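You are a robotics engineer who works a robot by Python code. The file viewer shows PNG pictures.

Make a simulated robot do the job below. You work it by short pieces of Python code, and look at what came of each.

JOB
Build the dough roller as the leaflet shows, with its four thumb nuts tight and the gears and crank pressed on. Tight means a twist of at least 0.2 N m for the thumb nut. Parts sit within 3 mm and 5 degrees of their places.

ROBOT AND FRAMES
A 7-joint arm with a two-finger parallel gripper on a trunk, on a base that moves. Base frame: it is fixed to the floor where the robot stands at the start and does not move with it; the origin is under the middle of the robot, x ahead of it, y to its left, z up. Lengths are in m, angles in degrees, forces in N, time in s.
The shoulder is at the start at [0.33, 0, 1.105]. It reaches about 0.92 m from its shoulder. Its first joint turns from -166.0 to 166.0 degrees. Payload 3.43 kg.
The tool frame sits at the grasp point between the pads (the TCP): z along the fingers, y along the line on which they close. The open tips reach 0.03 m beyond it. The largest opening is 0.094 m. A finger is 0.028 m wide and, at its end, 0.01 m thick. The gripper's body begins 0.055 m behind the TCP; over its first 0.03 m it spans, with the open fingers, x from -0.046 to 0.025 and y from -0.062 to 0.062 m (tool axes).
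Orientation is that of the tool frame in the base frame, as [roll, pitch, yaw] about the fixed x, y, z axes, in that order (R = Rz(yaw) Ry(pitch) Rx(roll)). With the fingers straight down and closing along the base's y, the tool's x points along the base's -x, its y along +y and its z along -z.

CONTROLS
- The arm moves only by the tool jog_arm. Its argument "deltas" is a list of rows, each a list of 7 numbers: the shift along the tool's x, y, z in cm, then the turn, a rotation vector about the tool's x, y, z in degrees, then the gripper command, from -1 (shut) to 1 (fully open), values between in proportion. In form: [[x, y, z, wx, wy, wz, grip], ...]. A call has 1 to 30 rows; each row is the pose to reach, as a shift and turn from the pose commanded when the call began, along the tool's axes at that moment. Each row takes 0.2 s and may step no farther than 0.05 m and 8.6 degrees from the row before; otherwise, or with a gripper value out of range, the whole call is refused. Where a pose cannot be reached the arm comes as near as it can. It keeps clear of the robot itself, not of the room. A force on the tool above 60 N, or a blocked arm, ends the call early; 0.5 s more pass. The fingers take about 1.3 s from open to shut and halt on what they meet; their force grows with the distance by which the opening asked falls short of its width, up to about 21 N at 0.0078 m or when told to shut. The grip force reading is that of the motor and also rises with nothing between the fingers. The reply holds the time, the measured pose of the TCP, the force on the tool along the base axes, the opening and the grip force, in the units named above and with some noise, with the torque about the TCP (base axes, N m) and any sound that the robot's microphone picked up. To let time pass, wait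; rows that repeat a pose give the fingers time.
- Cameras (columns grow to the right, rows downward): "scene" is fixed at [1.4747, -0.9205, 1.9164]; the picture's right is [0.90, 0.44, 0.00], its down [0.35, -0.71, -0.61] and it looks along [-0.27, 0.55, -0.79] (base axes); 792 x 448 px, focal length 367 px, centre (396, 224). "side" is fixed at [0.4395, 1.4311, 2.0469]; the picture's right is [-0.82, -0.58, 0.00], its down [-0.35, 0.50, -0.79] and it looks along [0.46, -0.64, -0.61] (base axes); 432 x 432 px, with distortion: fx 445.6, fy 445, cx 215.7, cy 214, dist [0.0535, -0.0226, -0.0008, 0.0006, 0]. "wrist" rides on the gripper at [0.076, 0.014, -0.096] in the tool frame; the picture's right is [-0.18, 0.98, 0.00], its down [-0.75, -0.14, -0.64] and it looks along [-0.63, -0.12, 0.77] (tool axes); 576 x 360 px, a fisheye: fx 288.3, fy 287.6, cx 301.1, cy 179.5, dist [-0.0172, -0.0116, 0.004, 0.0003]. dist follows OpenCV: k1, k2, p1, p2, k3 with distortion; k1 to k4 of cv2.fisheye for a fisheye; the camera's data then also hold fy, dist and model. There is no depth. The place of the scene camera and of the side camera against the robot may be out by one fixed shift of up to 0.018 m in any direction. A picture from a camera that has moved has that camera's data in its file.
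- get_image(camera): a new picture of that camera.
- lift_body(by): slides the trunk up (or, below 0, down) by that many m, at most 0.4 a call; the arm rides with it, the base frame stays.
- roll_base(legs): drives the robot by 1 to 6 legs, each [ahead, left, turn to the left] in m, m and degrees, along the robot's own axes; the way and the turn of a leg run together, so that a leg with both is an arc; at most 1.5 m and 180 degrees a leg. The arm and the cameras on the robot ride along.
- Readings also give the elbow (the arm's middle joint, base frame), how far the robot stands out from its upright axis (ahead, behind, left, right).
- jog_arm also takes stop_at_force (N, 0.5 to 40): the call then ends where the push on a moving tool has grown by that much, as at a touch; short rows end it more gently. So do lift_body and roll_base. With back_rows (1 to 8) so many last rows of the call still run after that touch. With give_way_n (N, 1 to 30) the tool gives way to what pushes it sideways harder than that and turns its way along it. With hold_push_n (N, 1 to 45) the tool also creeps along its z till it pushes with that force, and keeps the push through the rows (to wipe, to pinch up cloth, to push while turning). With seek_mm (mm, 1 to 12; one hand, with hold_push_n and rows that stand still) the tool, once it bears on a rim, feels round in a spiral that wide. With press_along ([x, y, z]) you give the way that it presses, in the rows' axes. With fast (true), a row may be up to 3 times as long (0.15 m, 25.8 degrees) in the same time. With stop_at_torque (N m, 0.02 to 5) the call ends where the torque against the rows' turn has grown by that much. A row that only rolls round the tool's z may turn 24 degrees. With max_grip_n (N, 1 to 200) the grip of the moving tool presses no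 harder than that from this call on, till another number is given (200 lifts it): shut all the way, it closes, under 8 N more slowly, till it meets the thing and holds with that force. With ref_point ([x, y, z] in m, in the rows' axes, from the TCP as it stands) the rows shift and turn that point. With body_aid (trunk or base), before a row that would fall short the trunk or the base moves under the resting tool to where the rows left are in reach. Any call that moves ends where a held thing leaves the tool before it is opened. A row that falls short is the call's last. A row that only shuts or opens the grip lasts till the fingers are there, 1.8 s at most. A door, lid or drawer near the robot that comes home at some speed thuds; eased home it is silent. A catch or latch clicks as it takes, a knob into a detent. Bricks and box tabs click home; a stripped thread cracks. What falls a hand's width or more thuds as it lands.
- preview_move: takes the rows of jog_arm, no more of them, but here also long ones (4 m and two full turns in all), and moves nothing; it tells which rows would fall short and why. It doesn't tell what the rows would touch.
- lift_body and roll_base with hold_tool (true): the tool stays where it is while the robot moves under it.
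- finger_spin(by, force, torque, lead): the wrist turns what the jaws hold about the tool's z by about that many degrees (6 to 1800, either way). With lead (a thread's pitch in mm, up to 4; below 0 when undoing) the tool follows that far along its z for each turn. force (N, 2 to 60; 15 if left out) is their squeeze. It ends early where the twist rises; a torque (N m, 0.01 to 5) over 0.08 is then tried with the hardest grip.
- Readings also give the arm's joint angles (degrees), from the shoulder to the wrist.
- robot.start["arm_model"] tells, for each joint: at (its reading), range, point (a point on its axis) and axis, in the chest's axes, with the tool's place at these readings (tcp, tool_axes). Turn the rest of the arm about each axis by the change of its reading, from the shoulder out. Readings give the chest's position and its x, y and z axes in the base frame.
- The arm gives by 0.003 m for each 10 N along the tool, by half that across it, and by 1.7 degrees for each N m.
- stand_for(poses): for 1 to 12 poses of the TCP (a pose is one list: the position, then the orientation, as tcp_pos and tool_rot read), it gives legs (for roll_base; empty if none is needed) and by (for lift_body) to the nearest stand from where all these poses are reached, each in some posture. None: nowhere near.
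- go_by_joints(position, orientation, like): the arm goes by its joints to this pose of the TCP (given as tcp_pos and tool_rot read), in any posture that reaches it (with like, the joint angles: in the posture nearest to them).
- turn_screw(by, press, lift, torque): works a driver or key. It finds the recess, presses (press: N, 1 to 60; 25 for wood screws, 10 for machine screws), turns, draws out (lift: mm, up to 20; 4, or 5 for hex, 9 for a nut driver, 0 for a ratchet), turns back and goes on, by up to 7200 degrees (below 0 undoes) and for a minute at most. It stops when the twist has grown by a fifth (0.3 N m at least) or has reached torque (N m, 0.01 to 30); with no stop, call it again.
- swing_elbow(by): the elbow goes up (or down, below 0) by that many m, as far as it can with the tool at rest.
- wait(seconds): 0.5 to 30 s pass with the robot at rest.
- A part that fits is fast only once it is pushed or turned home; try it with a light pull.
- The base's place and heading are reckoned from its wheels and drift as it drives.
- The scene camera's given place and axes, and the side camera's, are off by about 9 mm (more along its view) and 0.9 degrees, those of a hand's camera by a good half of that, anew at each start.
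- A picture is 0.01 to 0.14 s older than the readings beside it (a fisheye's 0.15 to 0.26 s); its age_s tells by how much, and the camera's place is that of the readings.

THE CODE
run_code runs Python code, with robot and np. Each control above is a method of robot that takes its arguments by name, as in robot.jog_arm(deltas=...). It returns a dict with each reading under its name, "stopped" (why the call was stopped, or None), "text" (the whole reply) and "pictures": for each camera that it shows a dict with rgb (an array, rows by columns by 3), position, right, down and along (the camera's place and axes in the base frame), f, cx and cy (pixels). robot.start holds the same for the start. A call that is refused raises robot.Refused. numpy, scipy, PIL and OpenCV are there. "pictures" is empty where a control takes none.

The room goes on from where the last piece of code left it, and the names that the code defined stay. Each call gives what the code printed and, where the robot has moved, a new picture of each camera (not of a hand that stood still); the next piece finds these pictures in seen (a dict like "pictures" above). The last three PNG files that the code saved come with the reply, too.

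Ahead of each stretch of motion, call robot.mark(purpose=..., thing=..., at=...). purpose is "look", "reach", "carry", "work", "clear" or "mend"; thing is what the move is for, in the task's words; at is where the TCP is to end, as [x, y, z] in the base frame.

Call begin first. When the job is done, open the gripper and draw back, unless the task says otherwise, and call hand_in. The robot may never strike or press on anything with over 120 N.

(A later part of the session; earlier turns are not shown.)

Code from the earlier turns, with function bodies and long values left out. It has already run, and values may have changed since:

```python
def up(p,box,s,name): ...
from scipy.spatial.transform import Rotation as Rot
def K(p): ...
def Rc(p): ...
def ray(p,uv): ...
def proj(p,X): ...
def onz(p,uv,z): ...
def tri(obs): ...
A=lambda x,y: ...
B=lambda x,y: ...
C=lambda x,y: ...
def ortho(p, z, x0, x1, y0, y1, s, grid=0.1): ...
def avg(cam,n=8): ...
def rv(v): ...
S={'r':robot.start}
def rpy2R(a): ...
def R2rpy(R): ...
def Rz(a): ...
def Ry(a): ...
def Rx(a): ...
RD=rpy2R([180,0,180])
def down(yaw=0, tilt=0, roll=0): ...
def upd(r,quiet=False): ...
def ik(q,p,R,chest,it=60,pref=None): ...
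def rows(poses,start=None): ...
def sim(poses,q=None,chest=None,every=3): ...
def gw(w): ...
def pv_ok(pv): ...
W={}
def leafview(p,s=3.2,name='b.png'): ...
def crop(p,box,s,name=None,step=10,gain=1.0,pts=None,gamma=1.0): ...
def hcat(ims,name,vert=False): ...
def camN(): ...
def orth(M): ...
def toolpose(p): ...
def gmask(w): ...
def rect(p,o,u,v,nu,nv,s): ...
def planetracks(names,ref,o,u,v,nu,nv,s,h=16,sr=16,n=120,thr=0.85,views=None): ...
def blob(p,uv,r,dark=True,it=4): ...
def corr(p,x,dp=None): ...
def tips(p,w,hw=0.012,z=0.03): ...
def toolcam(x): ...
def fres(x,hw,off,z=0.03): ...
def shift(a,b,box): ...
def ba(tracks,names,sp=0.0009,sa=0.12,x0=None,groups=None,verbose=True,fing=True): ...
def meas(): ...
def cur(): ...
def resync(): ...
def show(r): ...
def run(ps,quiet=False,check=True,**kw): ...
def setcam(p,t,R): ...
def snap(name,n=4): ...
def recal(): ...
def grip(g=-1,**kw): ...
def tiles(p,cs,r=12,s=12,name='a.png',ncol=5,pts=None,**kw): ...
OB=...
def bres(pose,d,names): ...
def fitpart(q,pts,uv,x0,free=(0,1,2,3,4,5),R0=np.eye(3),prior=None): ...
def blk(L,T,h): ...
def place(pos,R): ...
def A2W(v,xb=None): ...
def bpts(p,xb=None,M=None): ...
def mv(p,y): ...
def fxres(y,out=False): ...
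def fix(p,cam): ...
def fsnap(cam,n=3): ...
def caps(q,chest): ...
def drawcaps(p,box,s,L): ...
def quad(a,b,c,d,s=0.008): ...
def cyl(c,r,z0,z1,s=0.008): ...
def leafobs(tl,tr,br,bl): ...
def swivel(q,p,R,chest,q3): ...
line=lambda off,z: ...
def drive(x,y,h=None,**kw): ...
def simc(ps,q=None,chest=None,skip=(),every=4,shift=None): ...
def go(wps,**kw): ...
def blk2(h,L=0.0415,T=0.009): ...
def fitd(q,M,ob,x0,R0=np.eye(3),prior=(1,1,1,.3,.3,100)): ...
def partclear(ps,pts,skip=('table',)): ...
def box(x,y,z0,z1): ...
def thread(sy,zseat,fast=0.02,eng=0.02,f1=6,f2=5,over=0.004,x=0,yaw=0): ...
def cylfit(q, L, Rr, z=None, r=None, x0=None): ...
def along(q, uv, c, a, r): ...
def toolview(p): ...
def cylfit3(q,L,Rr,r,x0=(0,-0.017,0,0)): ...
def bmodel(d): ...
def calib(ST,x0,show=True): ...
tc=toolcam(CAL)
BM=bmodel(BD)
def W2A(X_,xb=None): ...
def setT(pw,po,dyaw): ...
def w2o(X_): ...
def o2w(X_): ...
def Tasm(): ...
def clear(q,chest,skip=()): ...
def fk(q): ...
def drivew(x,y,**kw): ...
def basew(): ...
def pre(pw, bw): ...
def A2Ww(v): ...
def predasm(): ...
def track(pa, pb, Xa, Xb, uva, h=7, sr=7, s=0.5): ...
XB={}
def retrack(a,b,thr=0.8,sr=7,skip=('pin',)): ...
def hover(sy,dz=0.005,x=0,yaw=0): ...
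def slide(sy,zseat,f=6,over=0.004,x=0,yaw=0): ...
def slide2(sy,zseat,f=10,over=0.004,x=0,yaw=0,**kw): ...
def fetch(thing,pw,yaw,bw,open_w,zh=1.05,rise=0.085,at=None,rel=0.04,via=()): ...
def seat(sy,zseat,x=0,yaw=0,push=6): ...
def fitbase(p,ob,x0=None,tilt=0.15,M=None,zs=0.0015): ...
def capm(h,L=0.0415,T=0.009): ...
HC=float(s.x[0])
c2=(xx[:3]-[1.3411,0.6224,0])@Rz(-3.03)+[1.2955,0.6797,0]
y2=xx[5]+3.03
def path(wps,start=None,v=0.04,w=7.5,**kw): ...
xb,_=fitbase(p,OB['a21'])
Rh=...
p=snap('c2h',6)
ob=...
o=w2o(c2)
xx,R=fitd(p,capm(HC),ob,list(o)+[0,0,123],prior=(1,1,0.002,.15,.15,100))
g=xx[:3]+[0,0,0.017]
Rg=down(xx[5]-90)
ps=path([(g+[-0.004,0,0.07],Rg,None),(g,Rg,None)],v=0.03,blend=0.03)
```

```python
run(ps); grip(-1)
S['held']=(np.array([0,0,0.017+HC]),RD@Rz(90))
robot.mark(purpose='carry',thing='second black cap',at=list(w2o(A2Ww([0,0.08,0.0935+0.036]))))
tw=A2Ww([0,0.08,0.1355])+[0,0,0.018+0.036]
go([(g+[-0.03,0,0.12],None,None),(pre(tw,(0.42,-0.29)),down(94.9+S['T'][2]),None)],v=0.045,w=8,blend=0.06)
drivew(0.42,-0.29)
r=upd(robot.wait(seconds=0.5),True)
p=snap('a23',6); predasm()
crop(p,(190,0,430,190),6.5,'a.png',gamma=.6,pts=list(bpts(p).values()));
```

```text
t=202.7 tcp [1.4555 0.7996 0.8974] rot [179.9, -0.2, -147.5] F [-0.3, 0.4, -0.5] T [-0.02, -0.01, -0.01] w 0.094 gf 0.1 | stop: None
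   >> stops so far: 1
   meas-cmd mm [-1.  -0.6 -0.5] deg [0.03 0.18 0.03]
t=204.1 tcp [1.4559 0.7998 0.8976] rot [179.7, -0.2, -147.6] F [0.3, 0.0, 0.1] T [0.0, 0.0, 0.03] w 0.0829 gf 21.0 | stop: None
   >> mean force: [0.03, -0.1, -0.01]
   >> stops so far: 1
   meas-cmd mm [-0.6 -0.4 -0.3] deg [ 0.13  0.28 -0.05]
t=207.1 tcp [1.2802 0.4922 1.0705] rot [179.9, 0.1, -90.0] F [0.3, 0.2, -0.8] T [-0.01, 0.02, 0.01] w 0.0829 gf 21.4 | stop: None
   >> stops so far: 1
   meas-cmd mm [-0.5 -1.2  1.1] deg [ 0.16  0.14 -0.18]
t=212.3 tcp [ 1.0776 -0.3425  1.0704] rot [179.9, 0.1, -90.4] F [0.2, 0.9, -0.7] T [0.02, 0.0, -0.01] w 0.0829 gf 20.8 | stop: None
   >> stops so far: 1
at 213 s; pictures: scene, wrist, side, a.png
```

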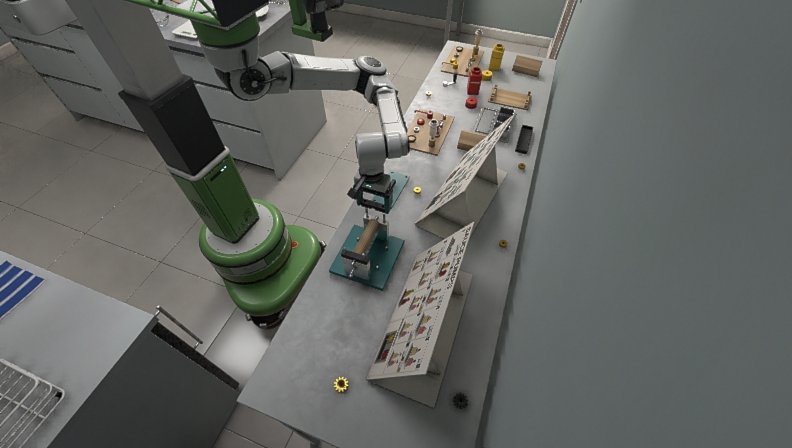

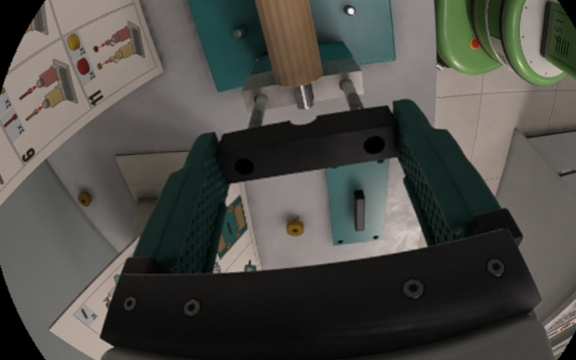

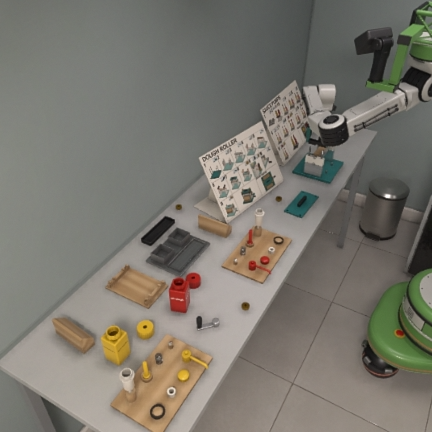

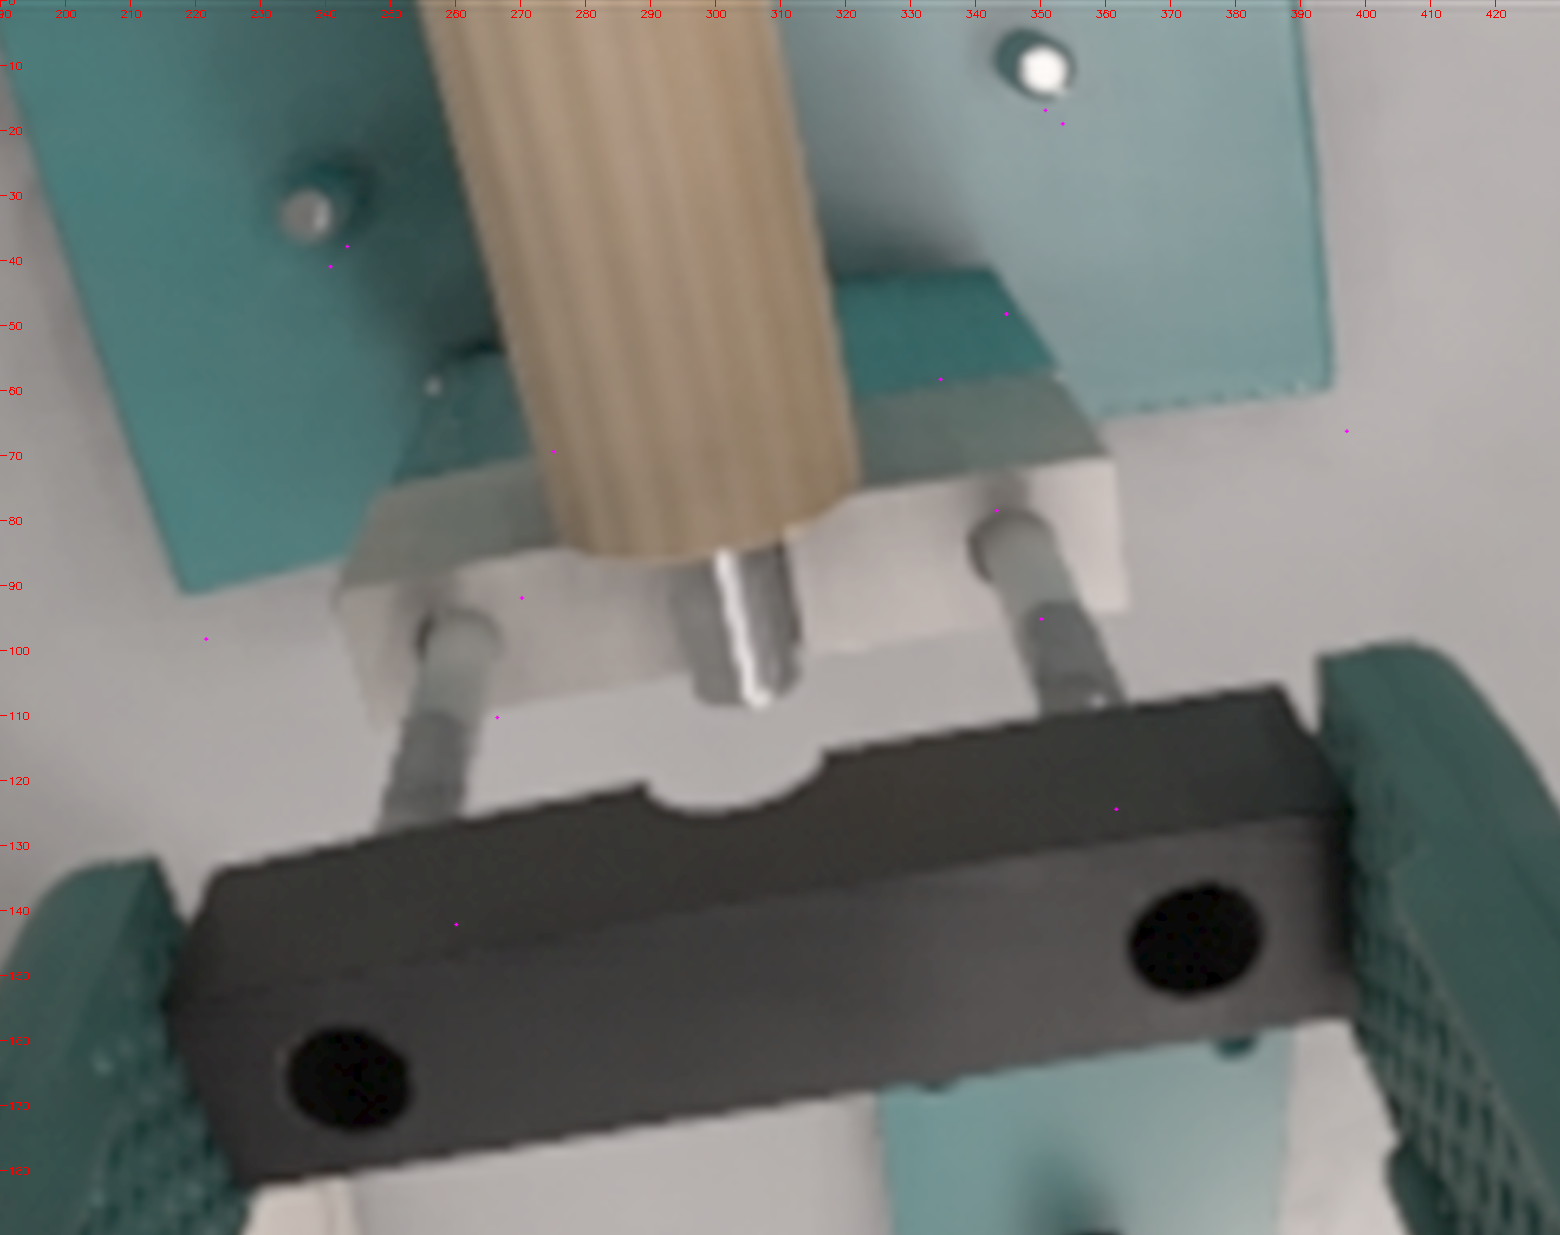

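```python
OB['a23']=dict(corfl=(218,91.7),cornl=(395.2,59.8),ptopfl=(237,33.2),ptopnl=(350.5,10.6),h2fl=(260.5,99.3),h2nl=(345.3,84.2))
xb,_=fitbase(p,OB['a23']); S['asm']=xb; XB['a23']=xb; Tasm()
xx,Rh=fitd(tc,capm(HC),dict(hn=(243.7,166),hf=(373.8,144.4),nl=(215,154),fl=(398,124.5),nr=(227.7,183),bnl=(223,133.8),bfl=(387,105)),[0,0,0.017,0,0,0],R0=RD@Rz(90),prior=(1,1,1,.3,.3,2))
S['held']=(xx[:3]+Rh@[0,0,-HC],Rh)
hover(0.08,dz=0.005,yaw=180)
p=snap('a24',6); retrack('a23','a24')
d=place(A2W([0,0.08,0.1405]),Rz(S['asm'][5]+180))[0]-cur()[0]; print(d*1000)
assert np.linalg.norm(d)<0.003
dz=seat(0.08,0.0935,push=5,yaw=180)
p=snap('a25',3)
hcat([crop(W['b1l'],(30,35,235,165),5,step=20),crop(W['a23'],(315,150,400,250),6)],'a.png');
```

```text
base [ 1.0784 -0.4196  0.8791  0.2968  0.2133  0.028 ] rms 0.26 max 0.41
fit [-0.0005  0.0002  0.017   0.026  -0.049  -0.041 ] rms 0.34 [ 0.2 -0.4 -0.2  0.3 -0.3  0.5  0.1 -0.4  0.1  0.5  0.2 -0.7 -0.1  0.2]
{'corfl': (215.22, 93.86), 'cornl': (400.42, 62.25), 'ptopfl': (235.32, 32.41), 'ptopnl': (355.23, 10.24), 'h2fl': (259.96, 104.4), 'h2nl': (350.67, 88.78)}
base [ 1.0784 -0.4199  0.8789  0.0936  0.0642 -0.1376] rms 0.19 max 0.30
[-0.1069  0.1966 -0.5264]
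t=217.2 tcp [ 1.0789 -0.341   1.0093] rot [179.7, 0.1, -89.9] F [0.2, 0.7, 1.4] T [-0.03, 0.06, 0.0] w 0.0829 gf 21.4 | stop: stopped in row 12: the force on the tool changed by as much as was asked; the commanded pose now lies on the row's line, as far along as the tool got
   >> stops so far: 1
   >> stopped in row 12: the force on the tool changed by as much as was asked; the commanded pose now lies on the row's line, as far along as the tool got
   meas-cmd mm [-0.2 -1.1  4.6] deg [0.13 0.22 0.28]
   (resynced)
from seat mm [-0.2 -1.1  0.6]
at 217 s; pictures: scene, wrist, side, a.png
```

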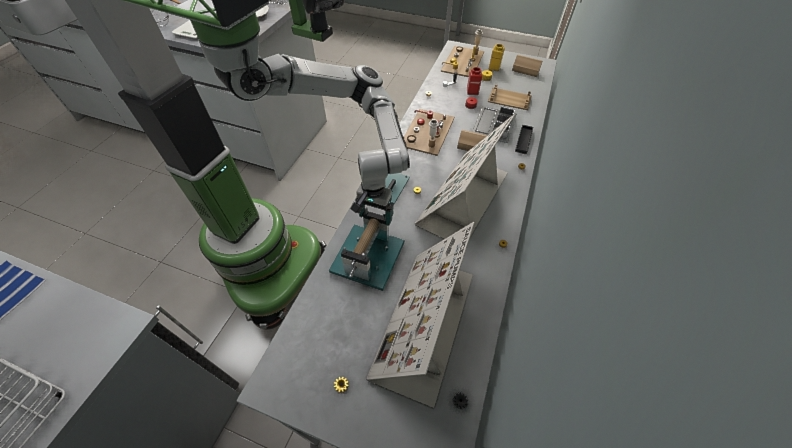

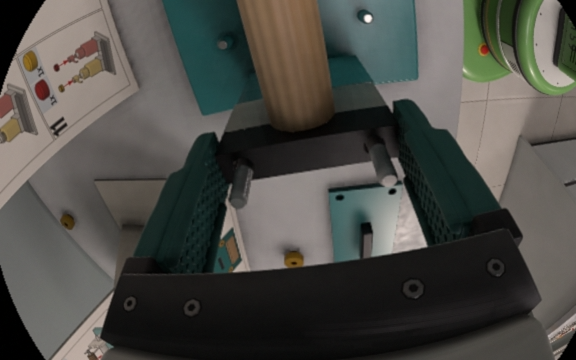

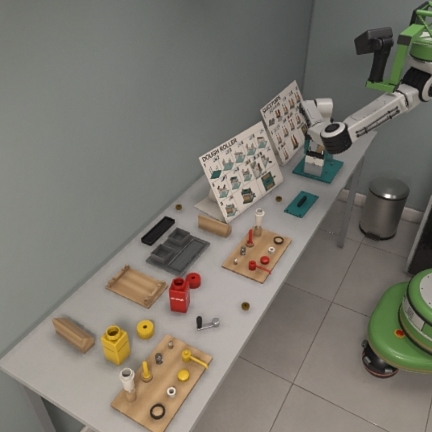

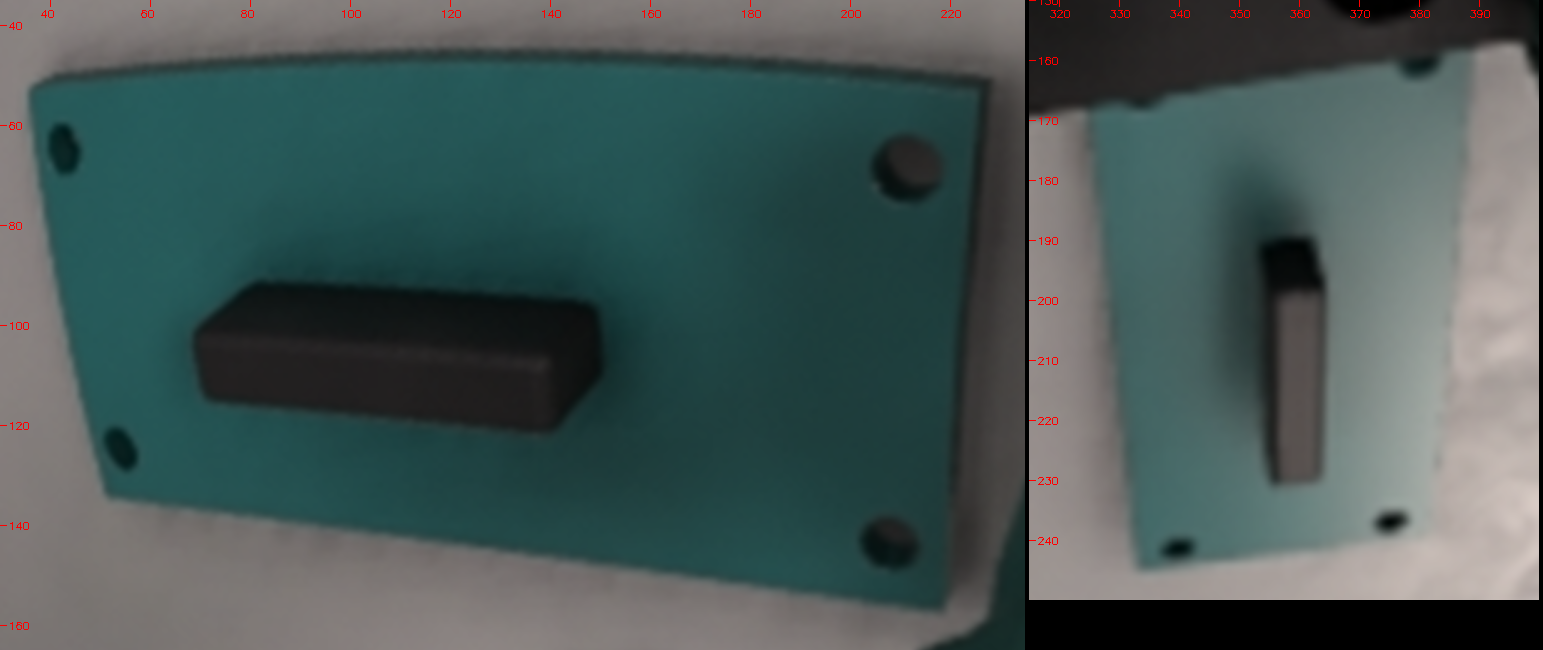

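```python
PM=dict(hnl=(-.03,.08,0),hfl=(.03,.08,0),hnr=(-.03,-.08,0),hfr=(.03,-.08,0))
ob=dict(hnl=(211.4,68.5),hfl=(207.8,143.5),hnr=(42.8,64.7),hfr=(54.1,124.6))
xx,R=fitd(W['b1l'],PM,ob,[1.04,-0.056,0.87,0,0,2],prior=(1,1,1,.2,.2,100))
plw=xx.copy()
loc=lambda X_:(np.array(X_)-xx[:3])@R
print('corners',loc(onz(W['b1l'],[(226,52.5),(219,157.3),(51.2,134.2),(35.7,53.5)],xx[2])))
print('handle foot',loc(onz(W['b1l'],[(81.5,91),(149.5,95.3),(151,108.5)],xx[2])))
for h_ in(0.016,0.02,0.024): print(h_,loc(onz(W['b1l'],[(68.3,101.5),(140,106),(140.5,121.8),(71,115)],xx[2]+h_)).round(4).tolist())
print(W2A(onz(W['a25'],[blob(W['a25'],(340,197.5),5),blob(W['a25'],(392,191.5),5)],xx[2])),(A2Ww([0,0,0])),W2A(A2W([0,0,0])))
print(o2w(onz(W['a25'],[blob(W['a25'],(340,197.5),5),blob(W['a25'],(392,191.5),5)],xx[2])),xx[:3]+np.array([PM['hfr'],PM['hnr']])@R.T)
```

```text
fit [ 1.044  -0.0576  0.8704 -0.0226 -0.1029  1.795 ] rms 0.12 [-0.1  0.1  0.2 -0.  -0.2  0.   0.1 -0.1]
corners [[-0.0423  0.0889  0.0001]
 [ 0.0416  0.0891 -0.    ]
 [ 0.0418 -0.0892 -0.0001]
 [-0.0409 -0.0882  0.    ]]
handle foot [[-0.0055 -0.0339 -0.    ]
 [-0.0054  0.0333  0.    ]
 [ 0.0054  0.0339  0.    ]]
0.016 [[-0.0041, -0.0367, 0.016], [-0.0047, 0.0333, 0.016], [0.008, 0.0324, 0.016], [0.008, -0.0367, 0.016]]
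0.02 [[-0.0063, -0.0327, 0.02], [-0.007, 0.0355, 0.02], [0.0054, 0.0347, 0.02], [0.0055, -0.0327, 0.02]]
0.024 [[-0.0086, -0.0287, 0.024], [-0.0092, 0.0378, 0.024], [0.0029, 0.0369, 0.024], [0.0029, -0.0287, 0.024]]
[[-0.0138  0.2272 -0.0088]
 [-0.0734  0.2303 -0.0089]] [ 1.1092 -0.3629  0.8802] [0. 0. 0.]
[[ 1.0761 -0.1377  0.8704]
 [ 1.0164 -0.1397  0.8704]] [[ 1.0765 -0.1367  0.8705]
 [ 1.0165 -0.1385  0.8704]]
at 217 s; pictures: none, as the robot has not moved
```

```python
t,R=cur(); o=w2o(plw[:3]); T2=S['T'][2]
robot.mark(purpose='clear',thing='second black cap',at=list(t+[0,0,0.055]))
grip(1,quiet=True)
robot.mark(purpose='reach',thing='top plate',at=list(o+[0,0,0.034]))
go([(t+[0,0,0.058],None,None),(o+[0.012,-0.07,0.18],down(25+T2),gw(0.09)),(o+[0,0,0.10],down(1.8+T2),gw(0.09))],v=0.045,w=8.3,blend=0.02,hold=2)
p=snap('plh',6)
crop(p,(150,20,460,180),5,'a.png',gamma=.8,step=20);
```

```text
t=221.7 tcp [ 1.0389 -0.11    0.9711] rot [-179.9, 0.1, 176.3] F [-0.9, 0.3, 0.7] T [-0.02, -0.03, 0.0] w 0.091 gf 0.0 | stop: None
   >> mean force: [-0.29, 0.07, -0.13]
   >> stops so far: 1
   meas-cmd mm [-0.9  0.2  0.5] deg [-0.14 -0.17 -0.43]
at 222 s; pictures: scene, wrist, side, a.png
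```

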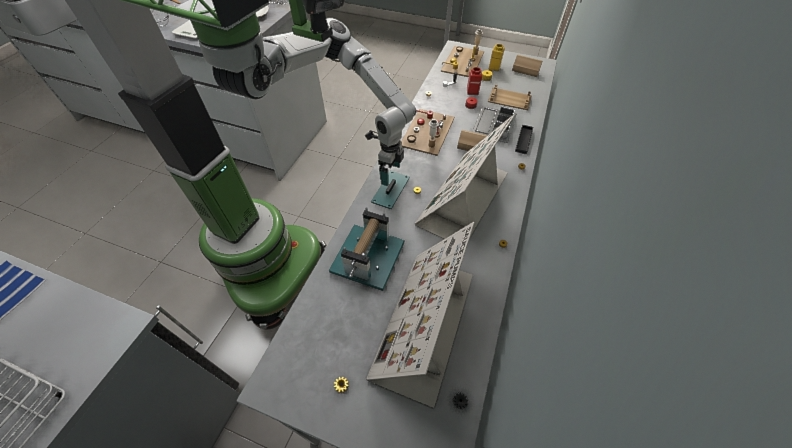

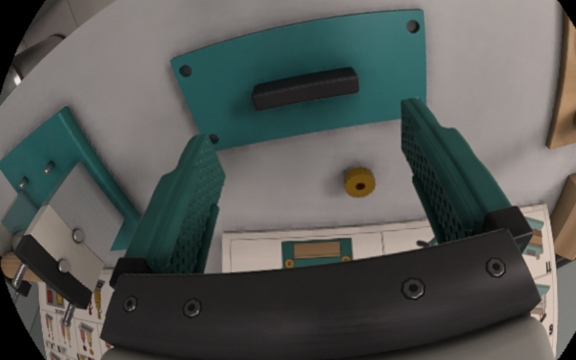

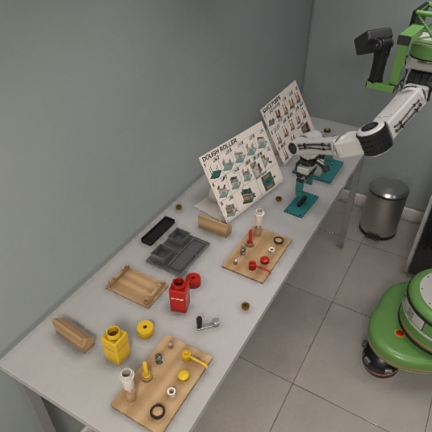

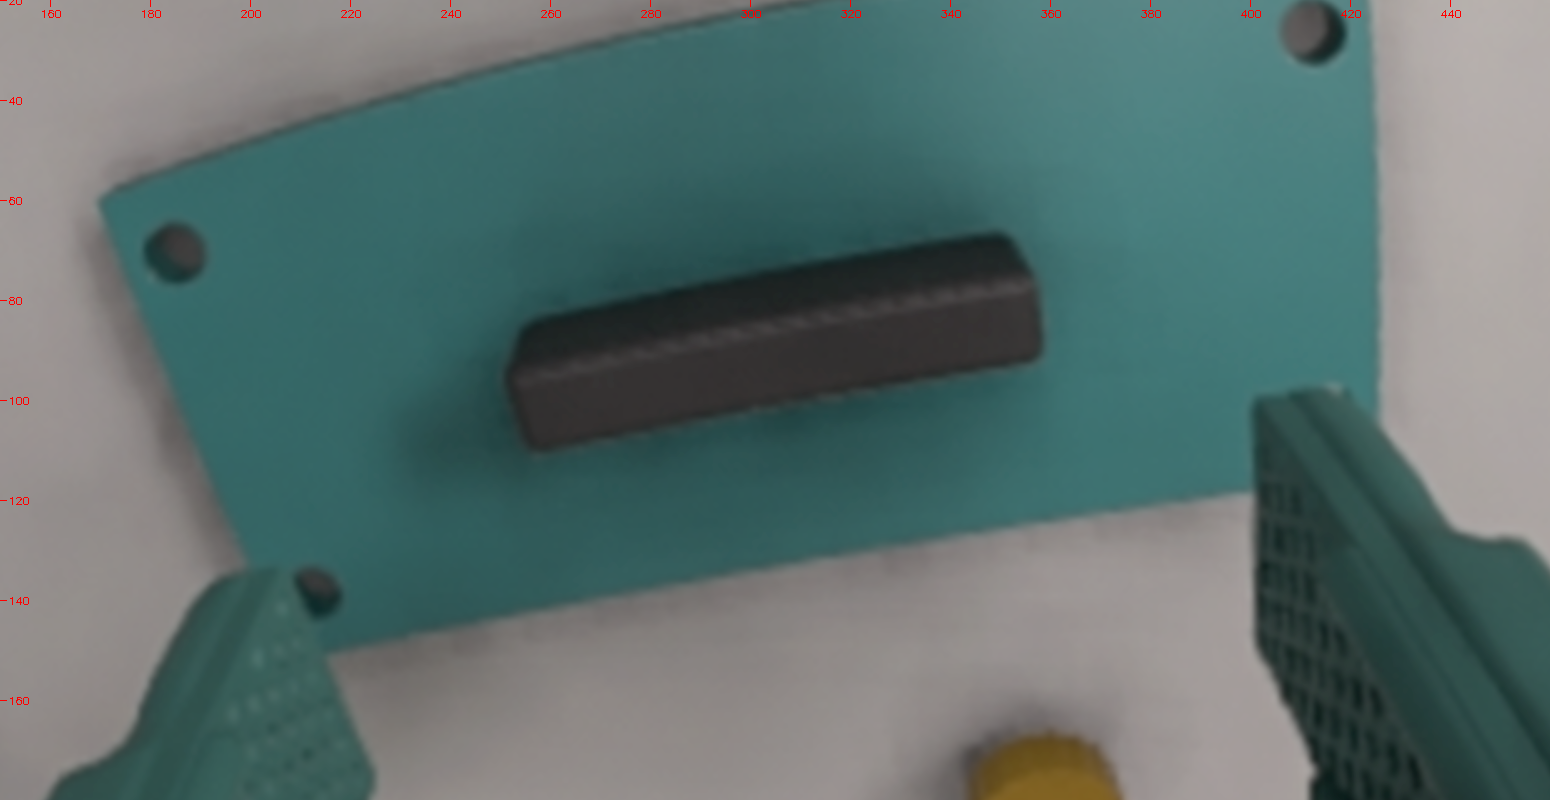

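```python
PM.update(cnr=(-.042,-.089,0),cnl=(-.042,.089,0),cfr=(.042,-.089,0),cfl=(.042,.089,0))
xx,R=fitd(p,PM,dict(hnr=(184.9,70.3),hnl=(412.6,26.3),hfr=(213,138.3),cnr=(169.3,60.3)),list(o)+[0,0,1.8+T2],prior=(1,1,0.003,.15,.15,100))
print('nut2',o2w(onz(p,(359.7,186.3),0.877)))
g=xx[:3]+[0,0,0.034]; Rg=down(xx[5])
go([(g+[0,0,0.03],Rg,None),(g,Rg,None)],v=0.025,blend=0.02); grip(-1)
S['held']=(np.array([0,0,0.041]),RD)
robot.mark(purpose='carry',thing='top plate',at=list(A2W([0,0,0.1125+0.041])))
t1,Rt=place(A2W([0.028,0,0.1355])+[0,0,0.014],Rz(S['asm'][5]))
go([(np.r_[g[:2],t1[2]+0.01],None,None),(t1,Rt,None)],v=0.04,blend=0.07,hold=2)
p=snap('a26',6)
crop(p,(110,0,500,210),4.2,'a.png',gamma=.7,step=20,pts=list(bpts(p).values()));
```

```text
fit [ 1.0379 -0.1091  0.869   0.0499  0.057  -2.4955] rms 0.29 [ 0.4  0.3 -0.1 -0.1 -0.1  0.3 -0.2 -0.5]
nut2 [ 1.1381 -0.0237  0.877 ]
t=223.0 tcp [ 1.0378 -0.1087  0.9022] rot [-179.9, 0.0, 177.5] F [0.1, 0.2, 0.0] T [0.0, 0.0, -0.01] w 0.091 gf 0.1 | stop: None
   >> stops so far: 1
   meas-cmd mm [ 0.2  0.7 -0.9] deg [-0.21 -0.07 -0.04]
t=224.5 tcp [ 1.0375 -0.1087  0.9026] rot [-179.9, 0.1, 177.5] F [0.6, 1.1, 0.2] T [-0.04, 0.03, 0.04] w 0.0697 gf 20.3 | stop: None
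   >> mean force: [0.1, 0.22, 0.17]
   >> stops so far: 1
   meas-cmd mm [-0.1  0.7 -0.5] deg [-0.2  -0.12 -0.04]
t=227.9 tcp [ 1.1055 -0.4201  1.0705] rot [-179.9, 0.4, 179.5] F [-0.7, 0.2, -3.4] T [0.0, -0.01, -0.03] w 0.0697 gf 21.1 | stop: None
   >> mean force: [-0.01, -0.33, -3.31]
   >> stops so far: 1
   meas-cmd mm [-1.3 -0.1  0.6] deg [-0.1  -0.44 -0.38]
at 228 s; pictures: scene, wrist, side, a.png
```

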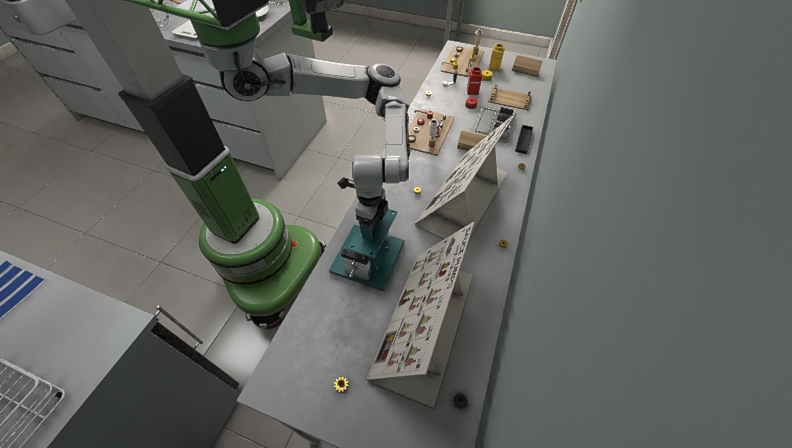

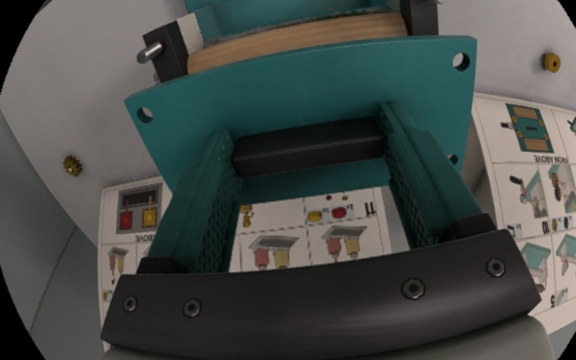

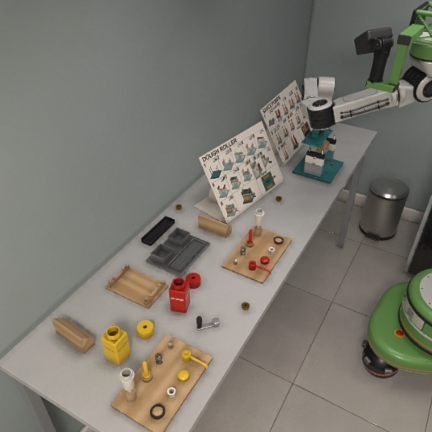

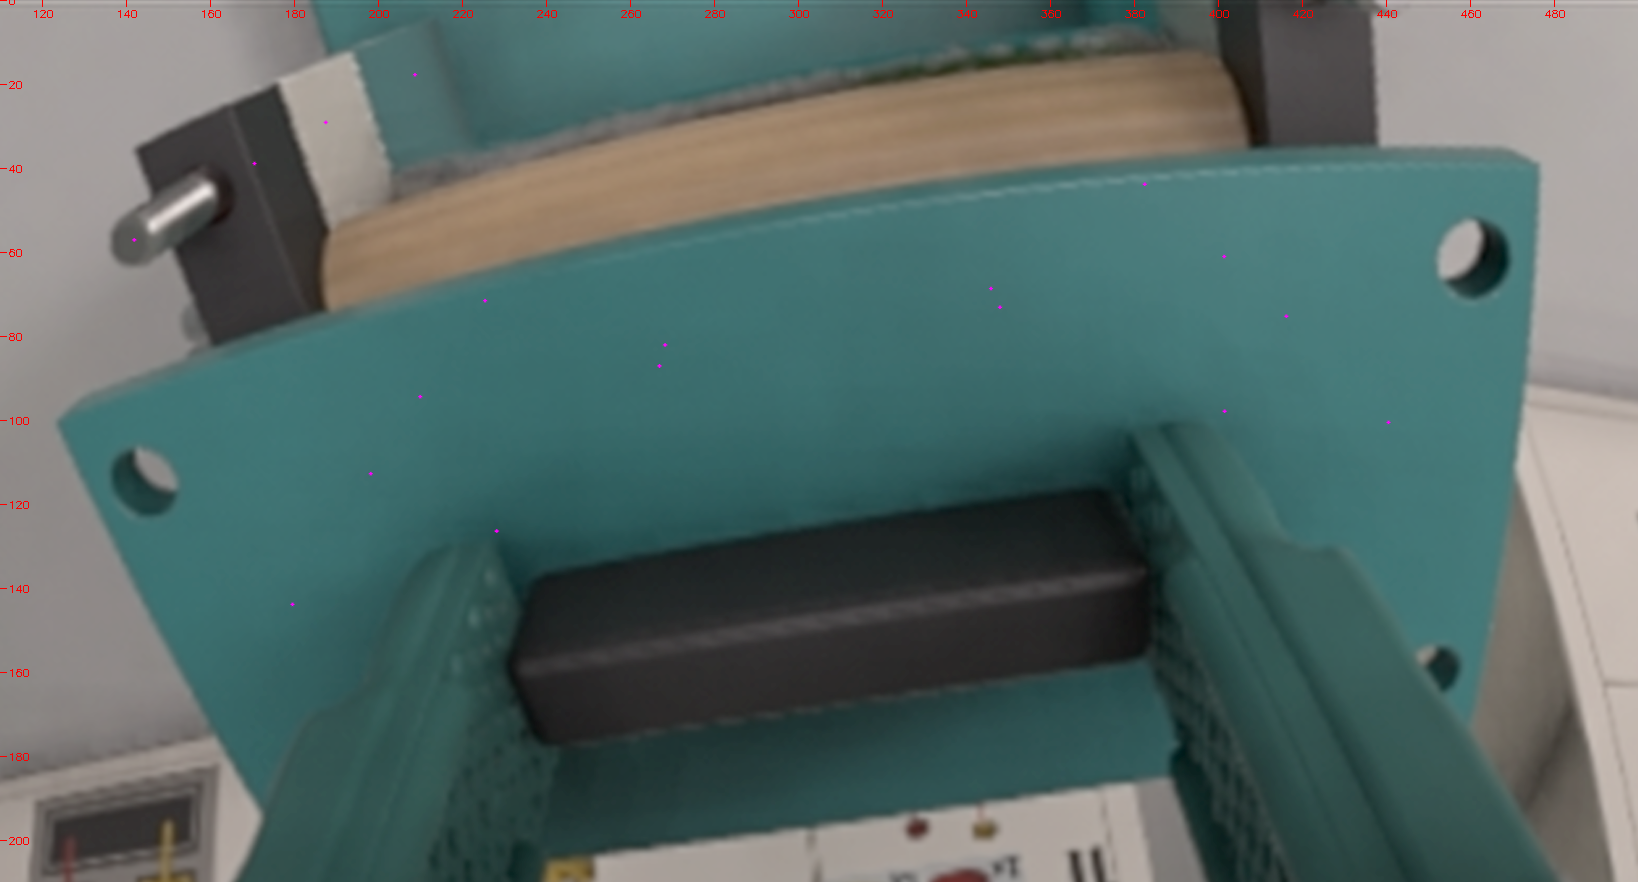

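```python
ZC=0.0935+HC
for sy,ny in((1,'l'),(-1,'r')):
    for z,nz in((ZC,'3'),(0.0935,'2'),(0.0595,'1'),(0,'0')):
        for sx,nx in((-1,'n'),(1,'f')):
            BM['o'+nz+nx+ny]=np.array([sx*0.0417,sy*0.089,z]);BM['i'+nz+nx+ny]=np.array([sx*0.0417,sy*0.071,z])
    for sx,nx in((-1,'n'),(1,'f')): BM['h3'+nx+ny]=np.array([sx*0.03,sy*0.08,ZC])
xx,Rh=fitd(tc,PM,dict(hnr=(144.3,114.4),hnl=(460.6,61.2),hfl=(452.3,159),cnr=(123.5,100.5),cnl=(476.5,39)),[0,0,0.034,0,0,0],R0=RD,prior=(1,1,1,.3,.3,2))
HP=0.0065
S['held']=(xx[:3]+Rh@[0,0,-HP],Rh)
print('left cap edges',W2A(onz(p,[(410.5,3),(412.3,33),(436.3,3),(438,33)],S['asm'][2]+ZC)),'tip',W2A(onz(p,(141.6,57.3),S['asm'][2]+0.1358)))
hover(0,dz=0.004)
p=snap('a27',6)
bp=bpts(p)
hcat([crop(p,(115,20,235,135),7,gamma=.7,pts=list(bp.values())),crop(p,(360,0,490,115),7,gamma=.7,pts=list(bp.values()))],'a.png');
```

```text
fit [ 0.      0.0009  0.034   0.3289 -0.2877  0.5203] rms 0.69 [ 0.6  0.7  0.6 -0.1 -1.4  0.6 -0.1 -0.4  0.4 -0.9]
left cap edges [[-0.0249  0.0717  0.1123]
 [-0.0059  0.0714  0.1124]
 [-0.0248  0.0887  0.1123]
 [-0.0053  0.0888  0.1123]] tip [-0.0299 -0.0801  0.1359]
at 229 s; pictures: scene, wrist, side, a.png
```

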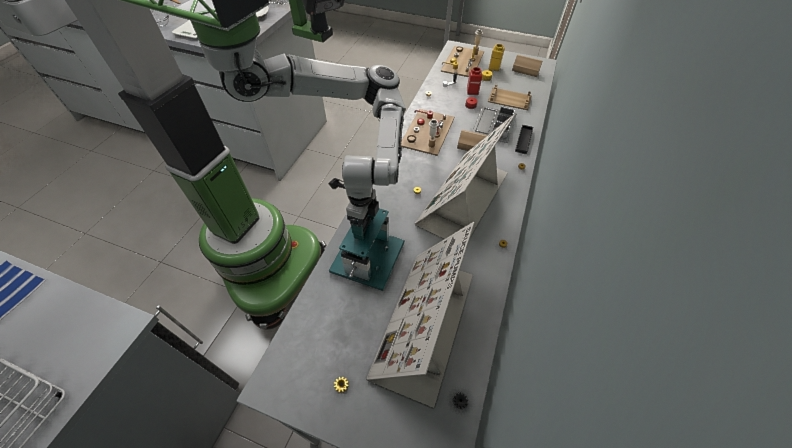

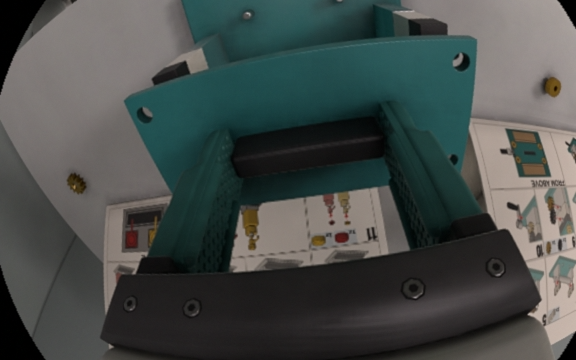

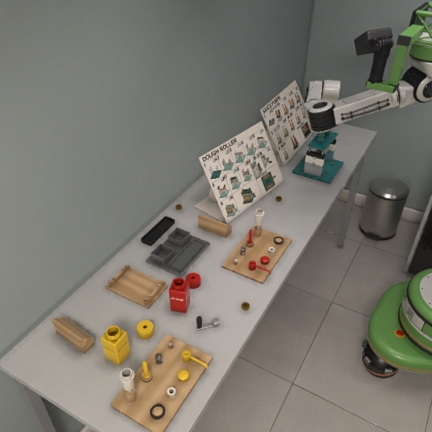

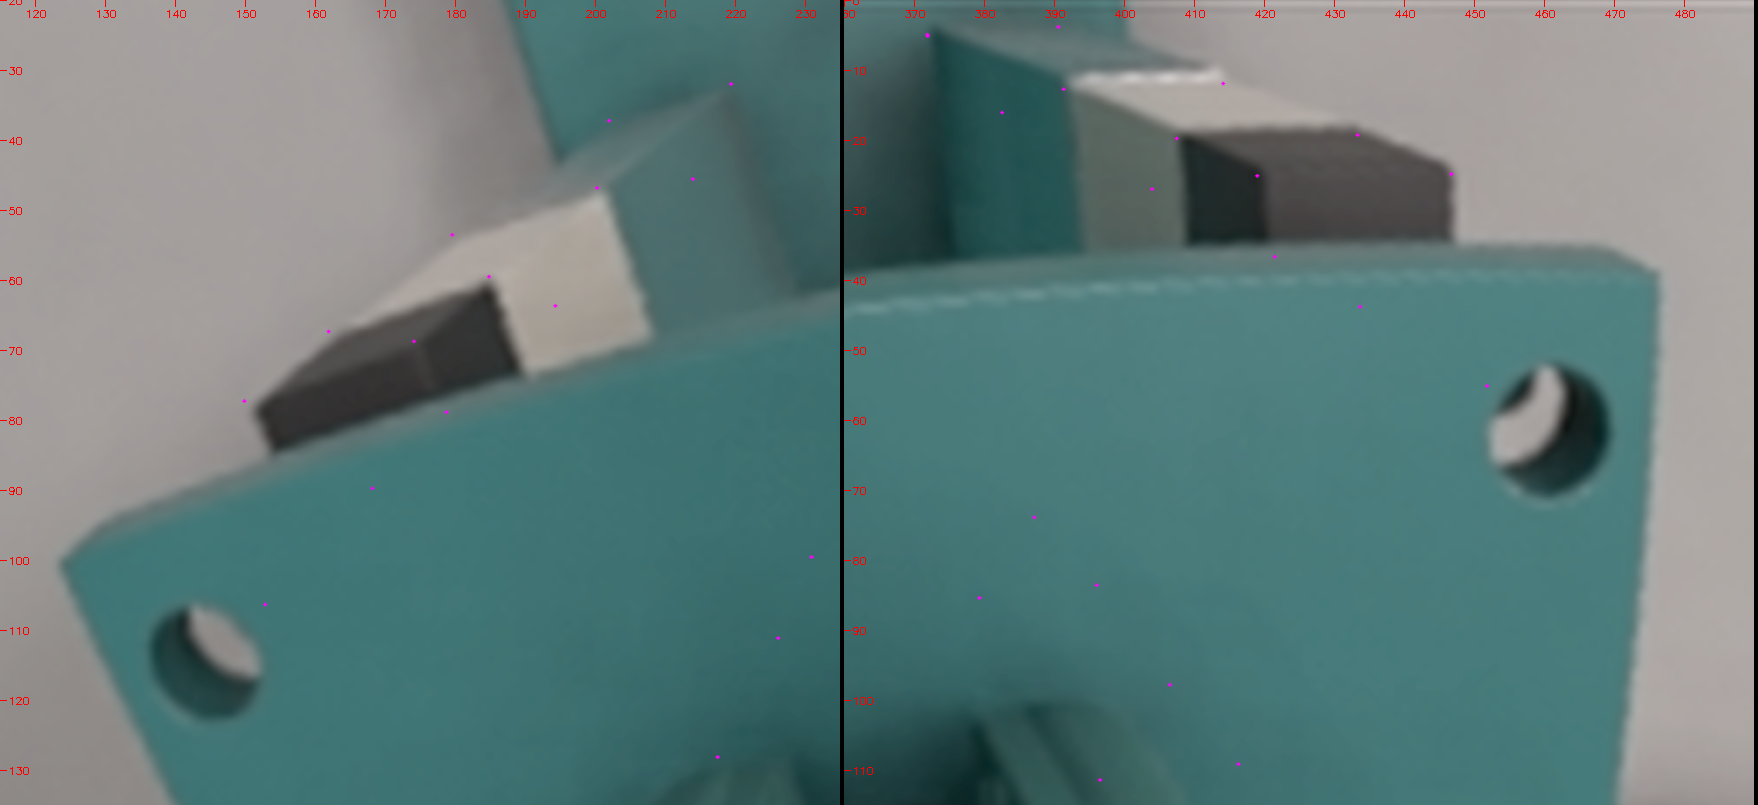

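```python
OB['a27']=dict(o3nr=(151,78.3),i3nr=(174.3,69),i2nr=(185.3,60.3),i1nr=(201.3,47.5),i0nl=(372.5,4),i1nl=(392,12),o1nl=(414,10),i2nl=(407.7,19.2),o2nl=(433.5,18),o3nl=(447,23.8),i3nl=(420,24.3))
xb,_=fitbase(p,OB['a27']); S['asm']=xb; XB['a27']=xb; Tasm()
xx,Rh=fitd(tc,PM,dict(hnr=(144.3,114.5),hnl=(460.6,61.3),cnr=(123.3,100.5),cnl=(476.5,38.8)),[0,0,0.034,0,0,0],R0=RD,prior=(1,1,1,.3,.15,2))
q=toolview(p); loc=lambda X_:(np.array(X_)@RD.T-xx[:3])@Rh
print('far edge',loc(onz(q,[(246,202.7),(385,185)],-xx[2])))
S['held']=(xx[:3]+Rh@[0,0,-HP],Rh)
t1,Rt=place(A2W([0,0,0.1395]),Rz(xb[5])); print((t1-cur()[0])*1000,np.degrees(Rot.from_matrix(Rt@cur()[1].T).as_rotvec()))
dz=slide(0,ZC,f=6)
p=snap('a28',5)
bp=bpts(p)
hcat([crop(p,(100,50,200,150),8,gamma=.7),crop(p,(410,10,510,110),8,gamma=.7)],'a.png');
```

```text
base [ 1.0783 -0.4192  0.8789  0.1193  0.1131  0.3562] rms 0.36 max 0.86
fit [-0.      0.0003  0.0342 -0.0446  0.0185  0.5236] rms 0.29 [ 0.2  0.5 -0.1  0.3 -0.2 -0.5  0.  -0.3]
far edge [[ 0.0403 -0.044   0.    ]
 [ 0.0418  0.0394 -0.    ]]
[-0.2038  1.4955  0.2282] [-0.3715 -0.3087  0.4972]
t=231.1 tcp [ 1.0765 -0.4202  1.0384] rot [-179.9, 0.4, -179.5] F [0.2, 0.5, -3.7] T [-0.02, -0.01, 0.01] w 0.0697 gf 20.8 | stop: stopped in row 7: the force on the tool changed by as much as was asked; the commanded pose now lies on the row's line, as far along as the tool got
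   >> stops so far: 1
   >> stopped in row 7: the force on the tool changed by as much as was asked; the commanded pose now lies on the row's line, as far along as the tool got
   meas-cmd mm [-1.7 -0.4 10.2] deg [-0.   -0.33 -0.35]
   (resynced)
from seat mm [-1.7 -0.4  6.2]
at 231 s; pictures: scene, wrist, side, a.png
```

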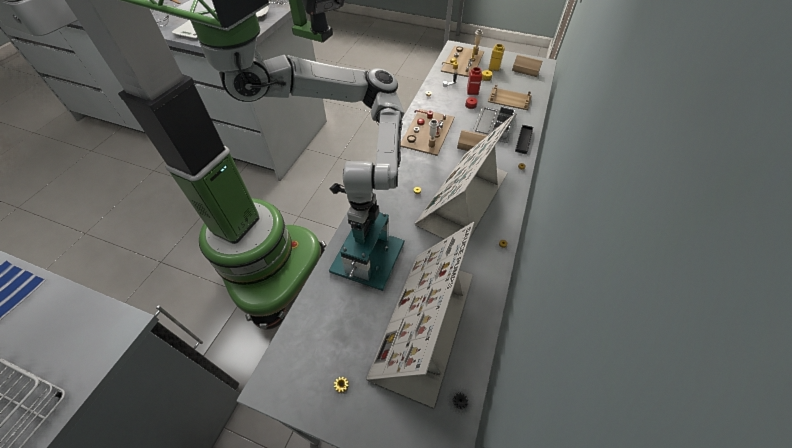

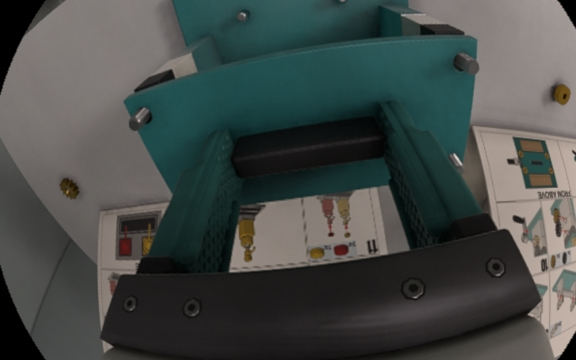

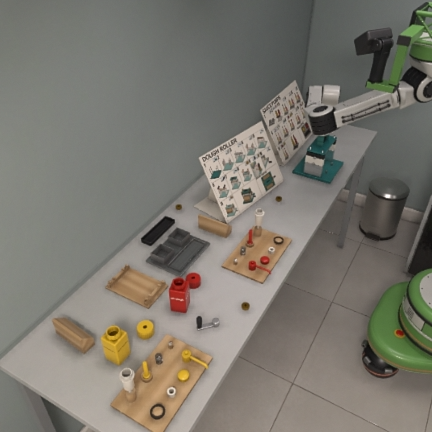

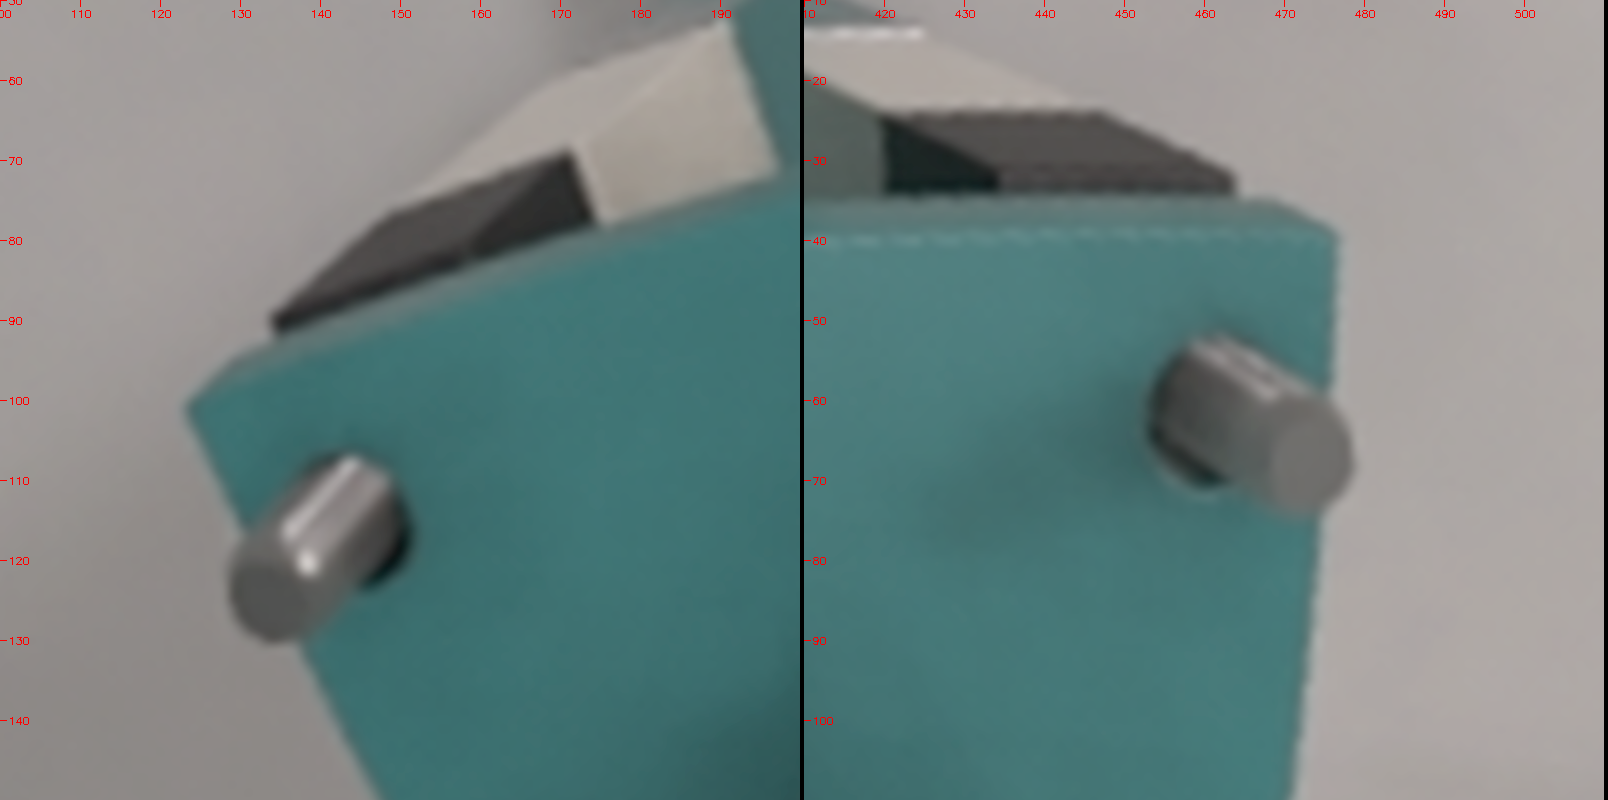

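```python
t,R=cur(); r=run([(t,R,-1)]*3,check=False,hold_push_n=6,seek_mm=1.5)
t2,Rt=place(A2W([0,0,ZC]),Rz(S['asm'][5])); print('from seat',(cur()[0]-t2)*1000)
p=snap('a29',5)
hcat([crop(p,(100,50,200,150),8,gamma=.7),crop(p,(410,10,510,110),8,gamma=.7)],'a.png');
```

```text
t=244.3 tcp [ 1.0766 -0.4205  1.0341] rot [180.0, 0.7, -180.0] F [-1.3, 1.3, -1.5] T [0.01, -0.01, 0.07] w 0.0697 gf 20.9 | stop: stopped in row 3: it sank and bears again, or is held from two sides; the commanded pose is now the measured one
   >> mean force: [0.36, -0.33, 2.08]
   >> the tool went since the first touch: [-0.0005, -0.0006, -0.0005]
   >> stops so far: 1
   >> stopped in row 3: it sank and bears again, or is held from two sides; the commanded pose is now the measured one
   meas-cmd mm [ 0.3  0.1 -4.3] deg [ 0.08 -0.32 -0.54]
   (resynced)
from seat [-1.3125 -0.4132  1.9467]
at 244 s; pictures: scene, wrist, side, a.png
```

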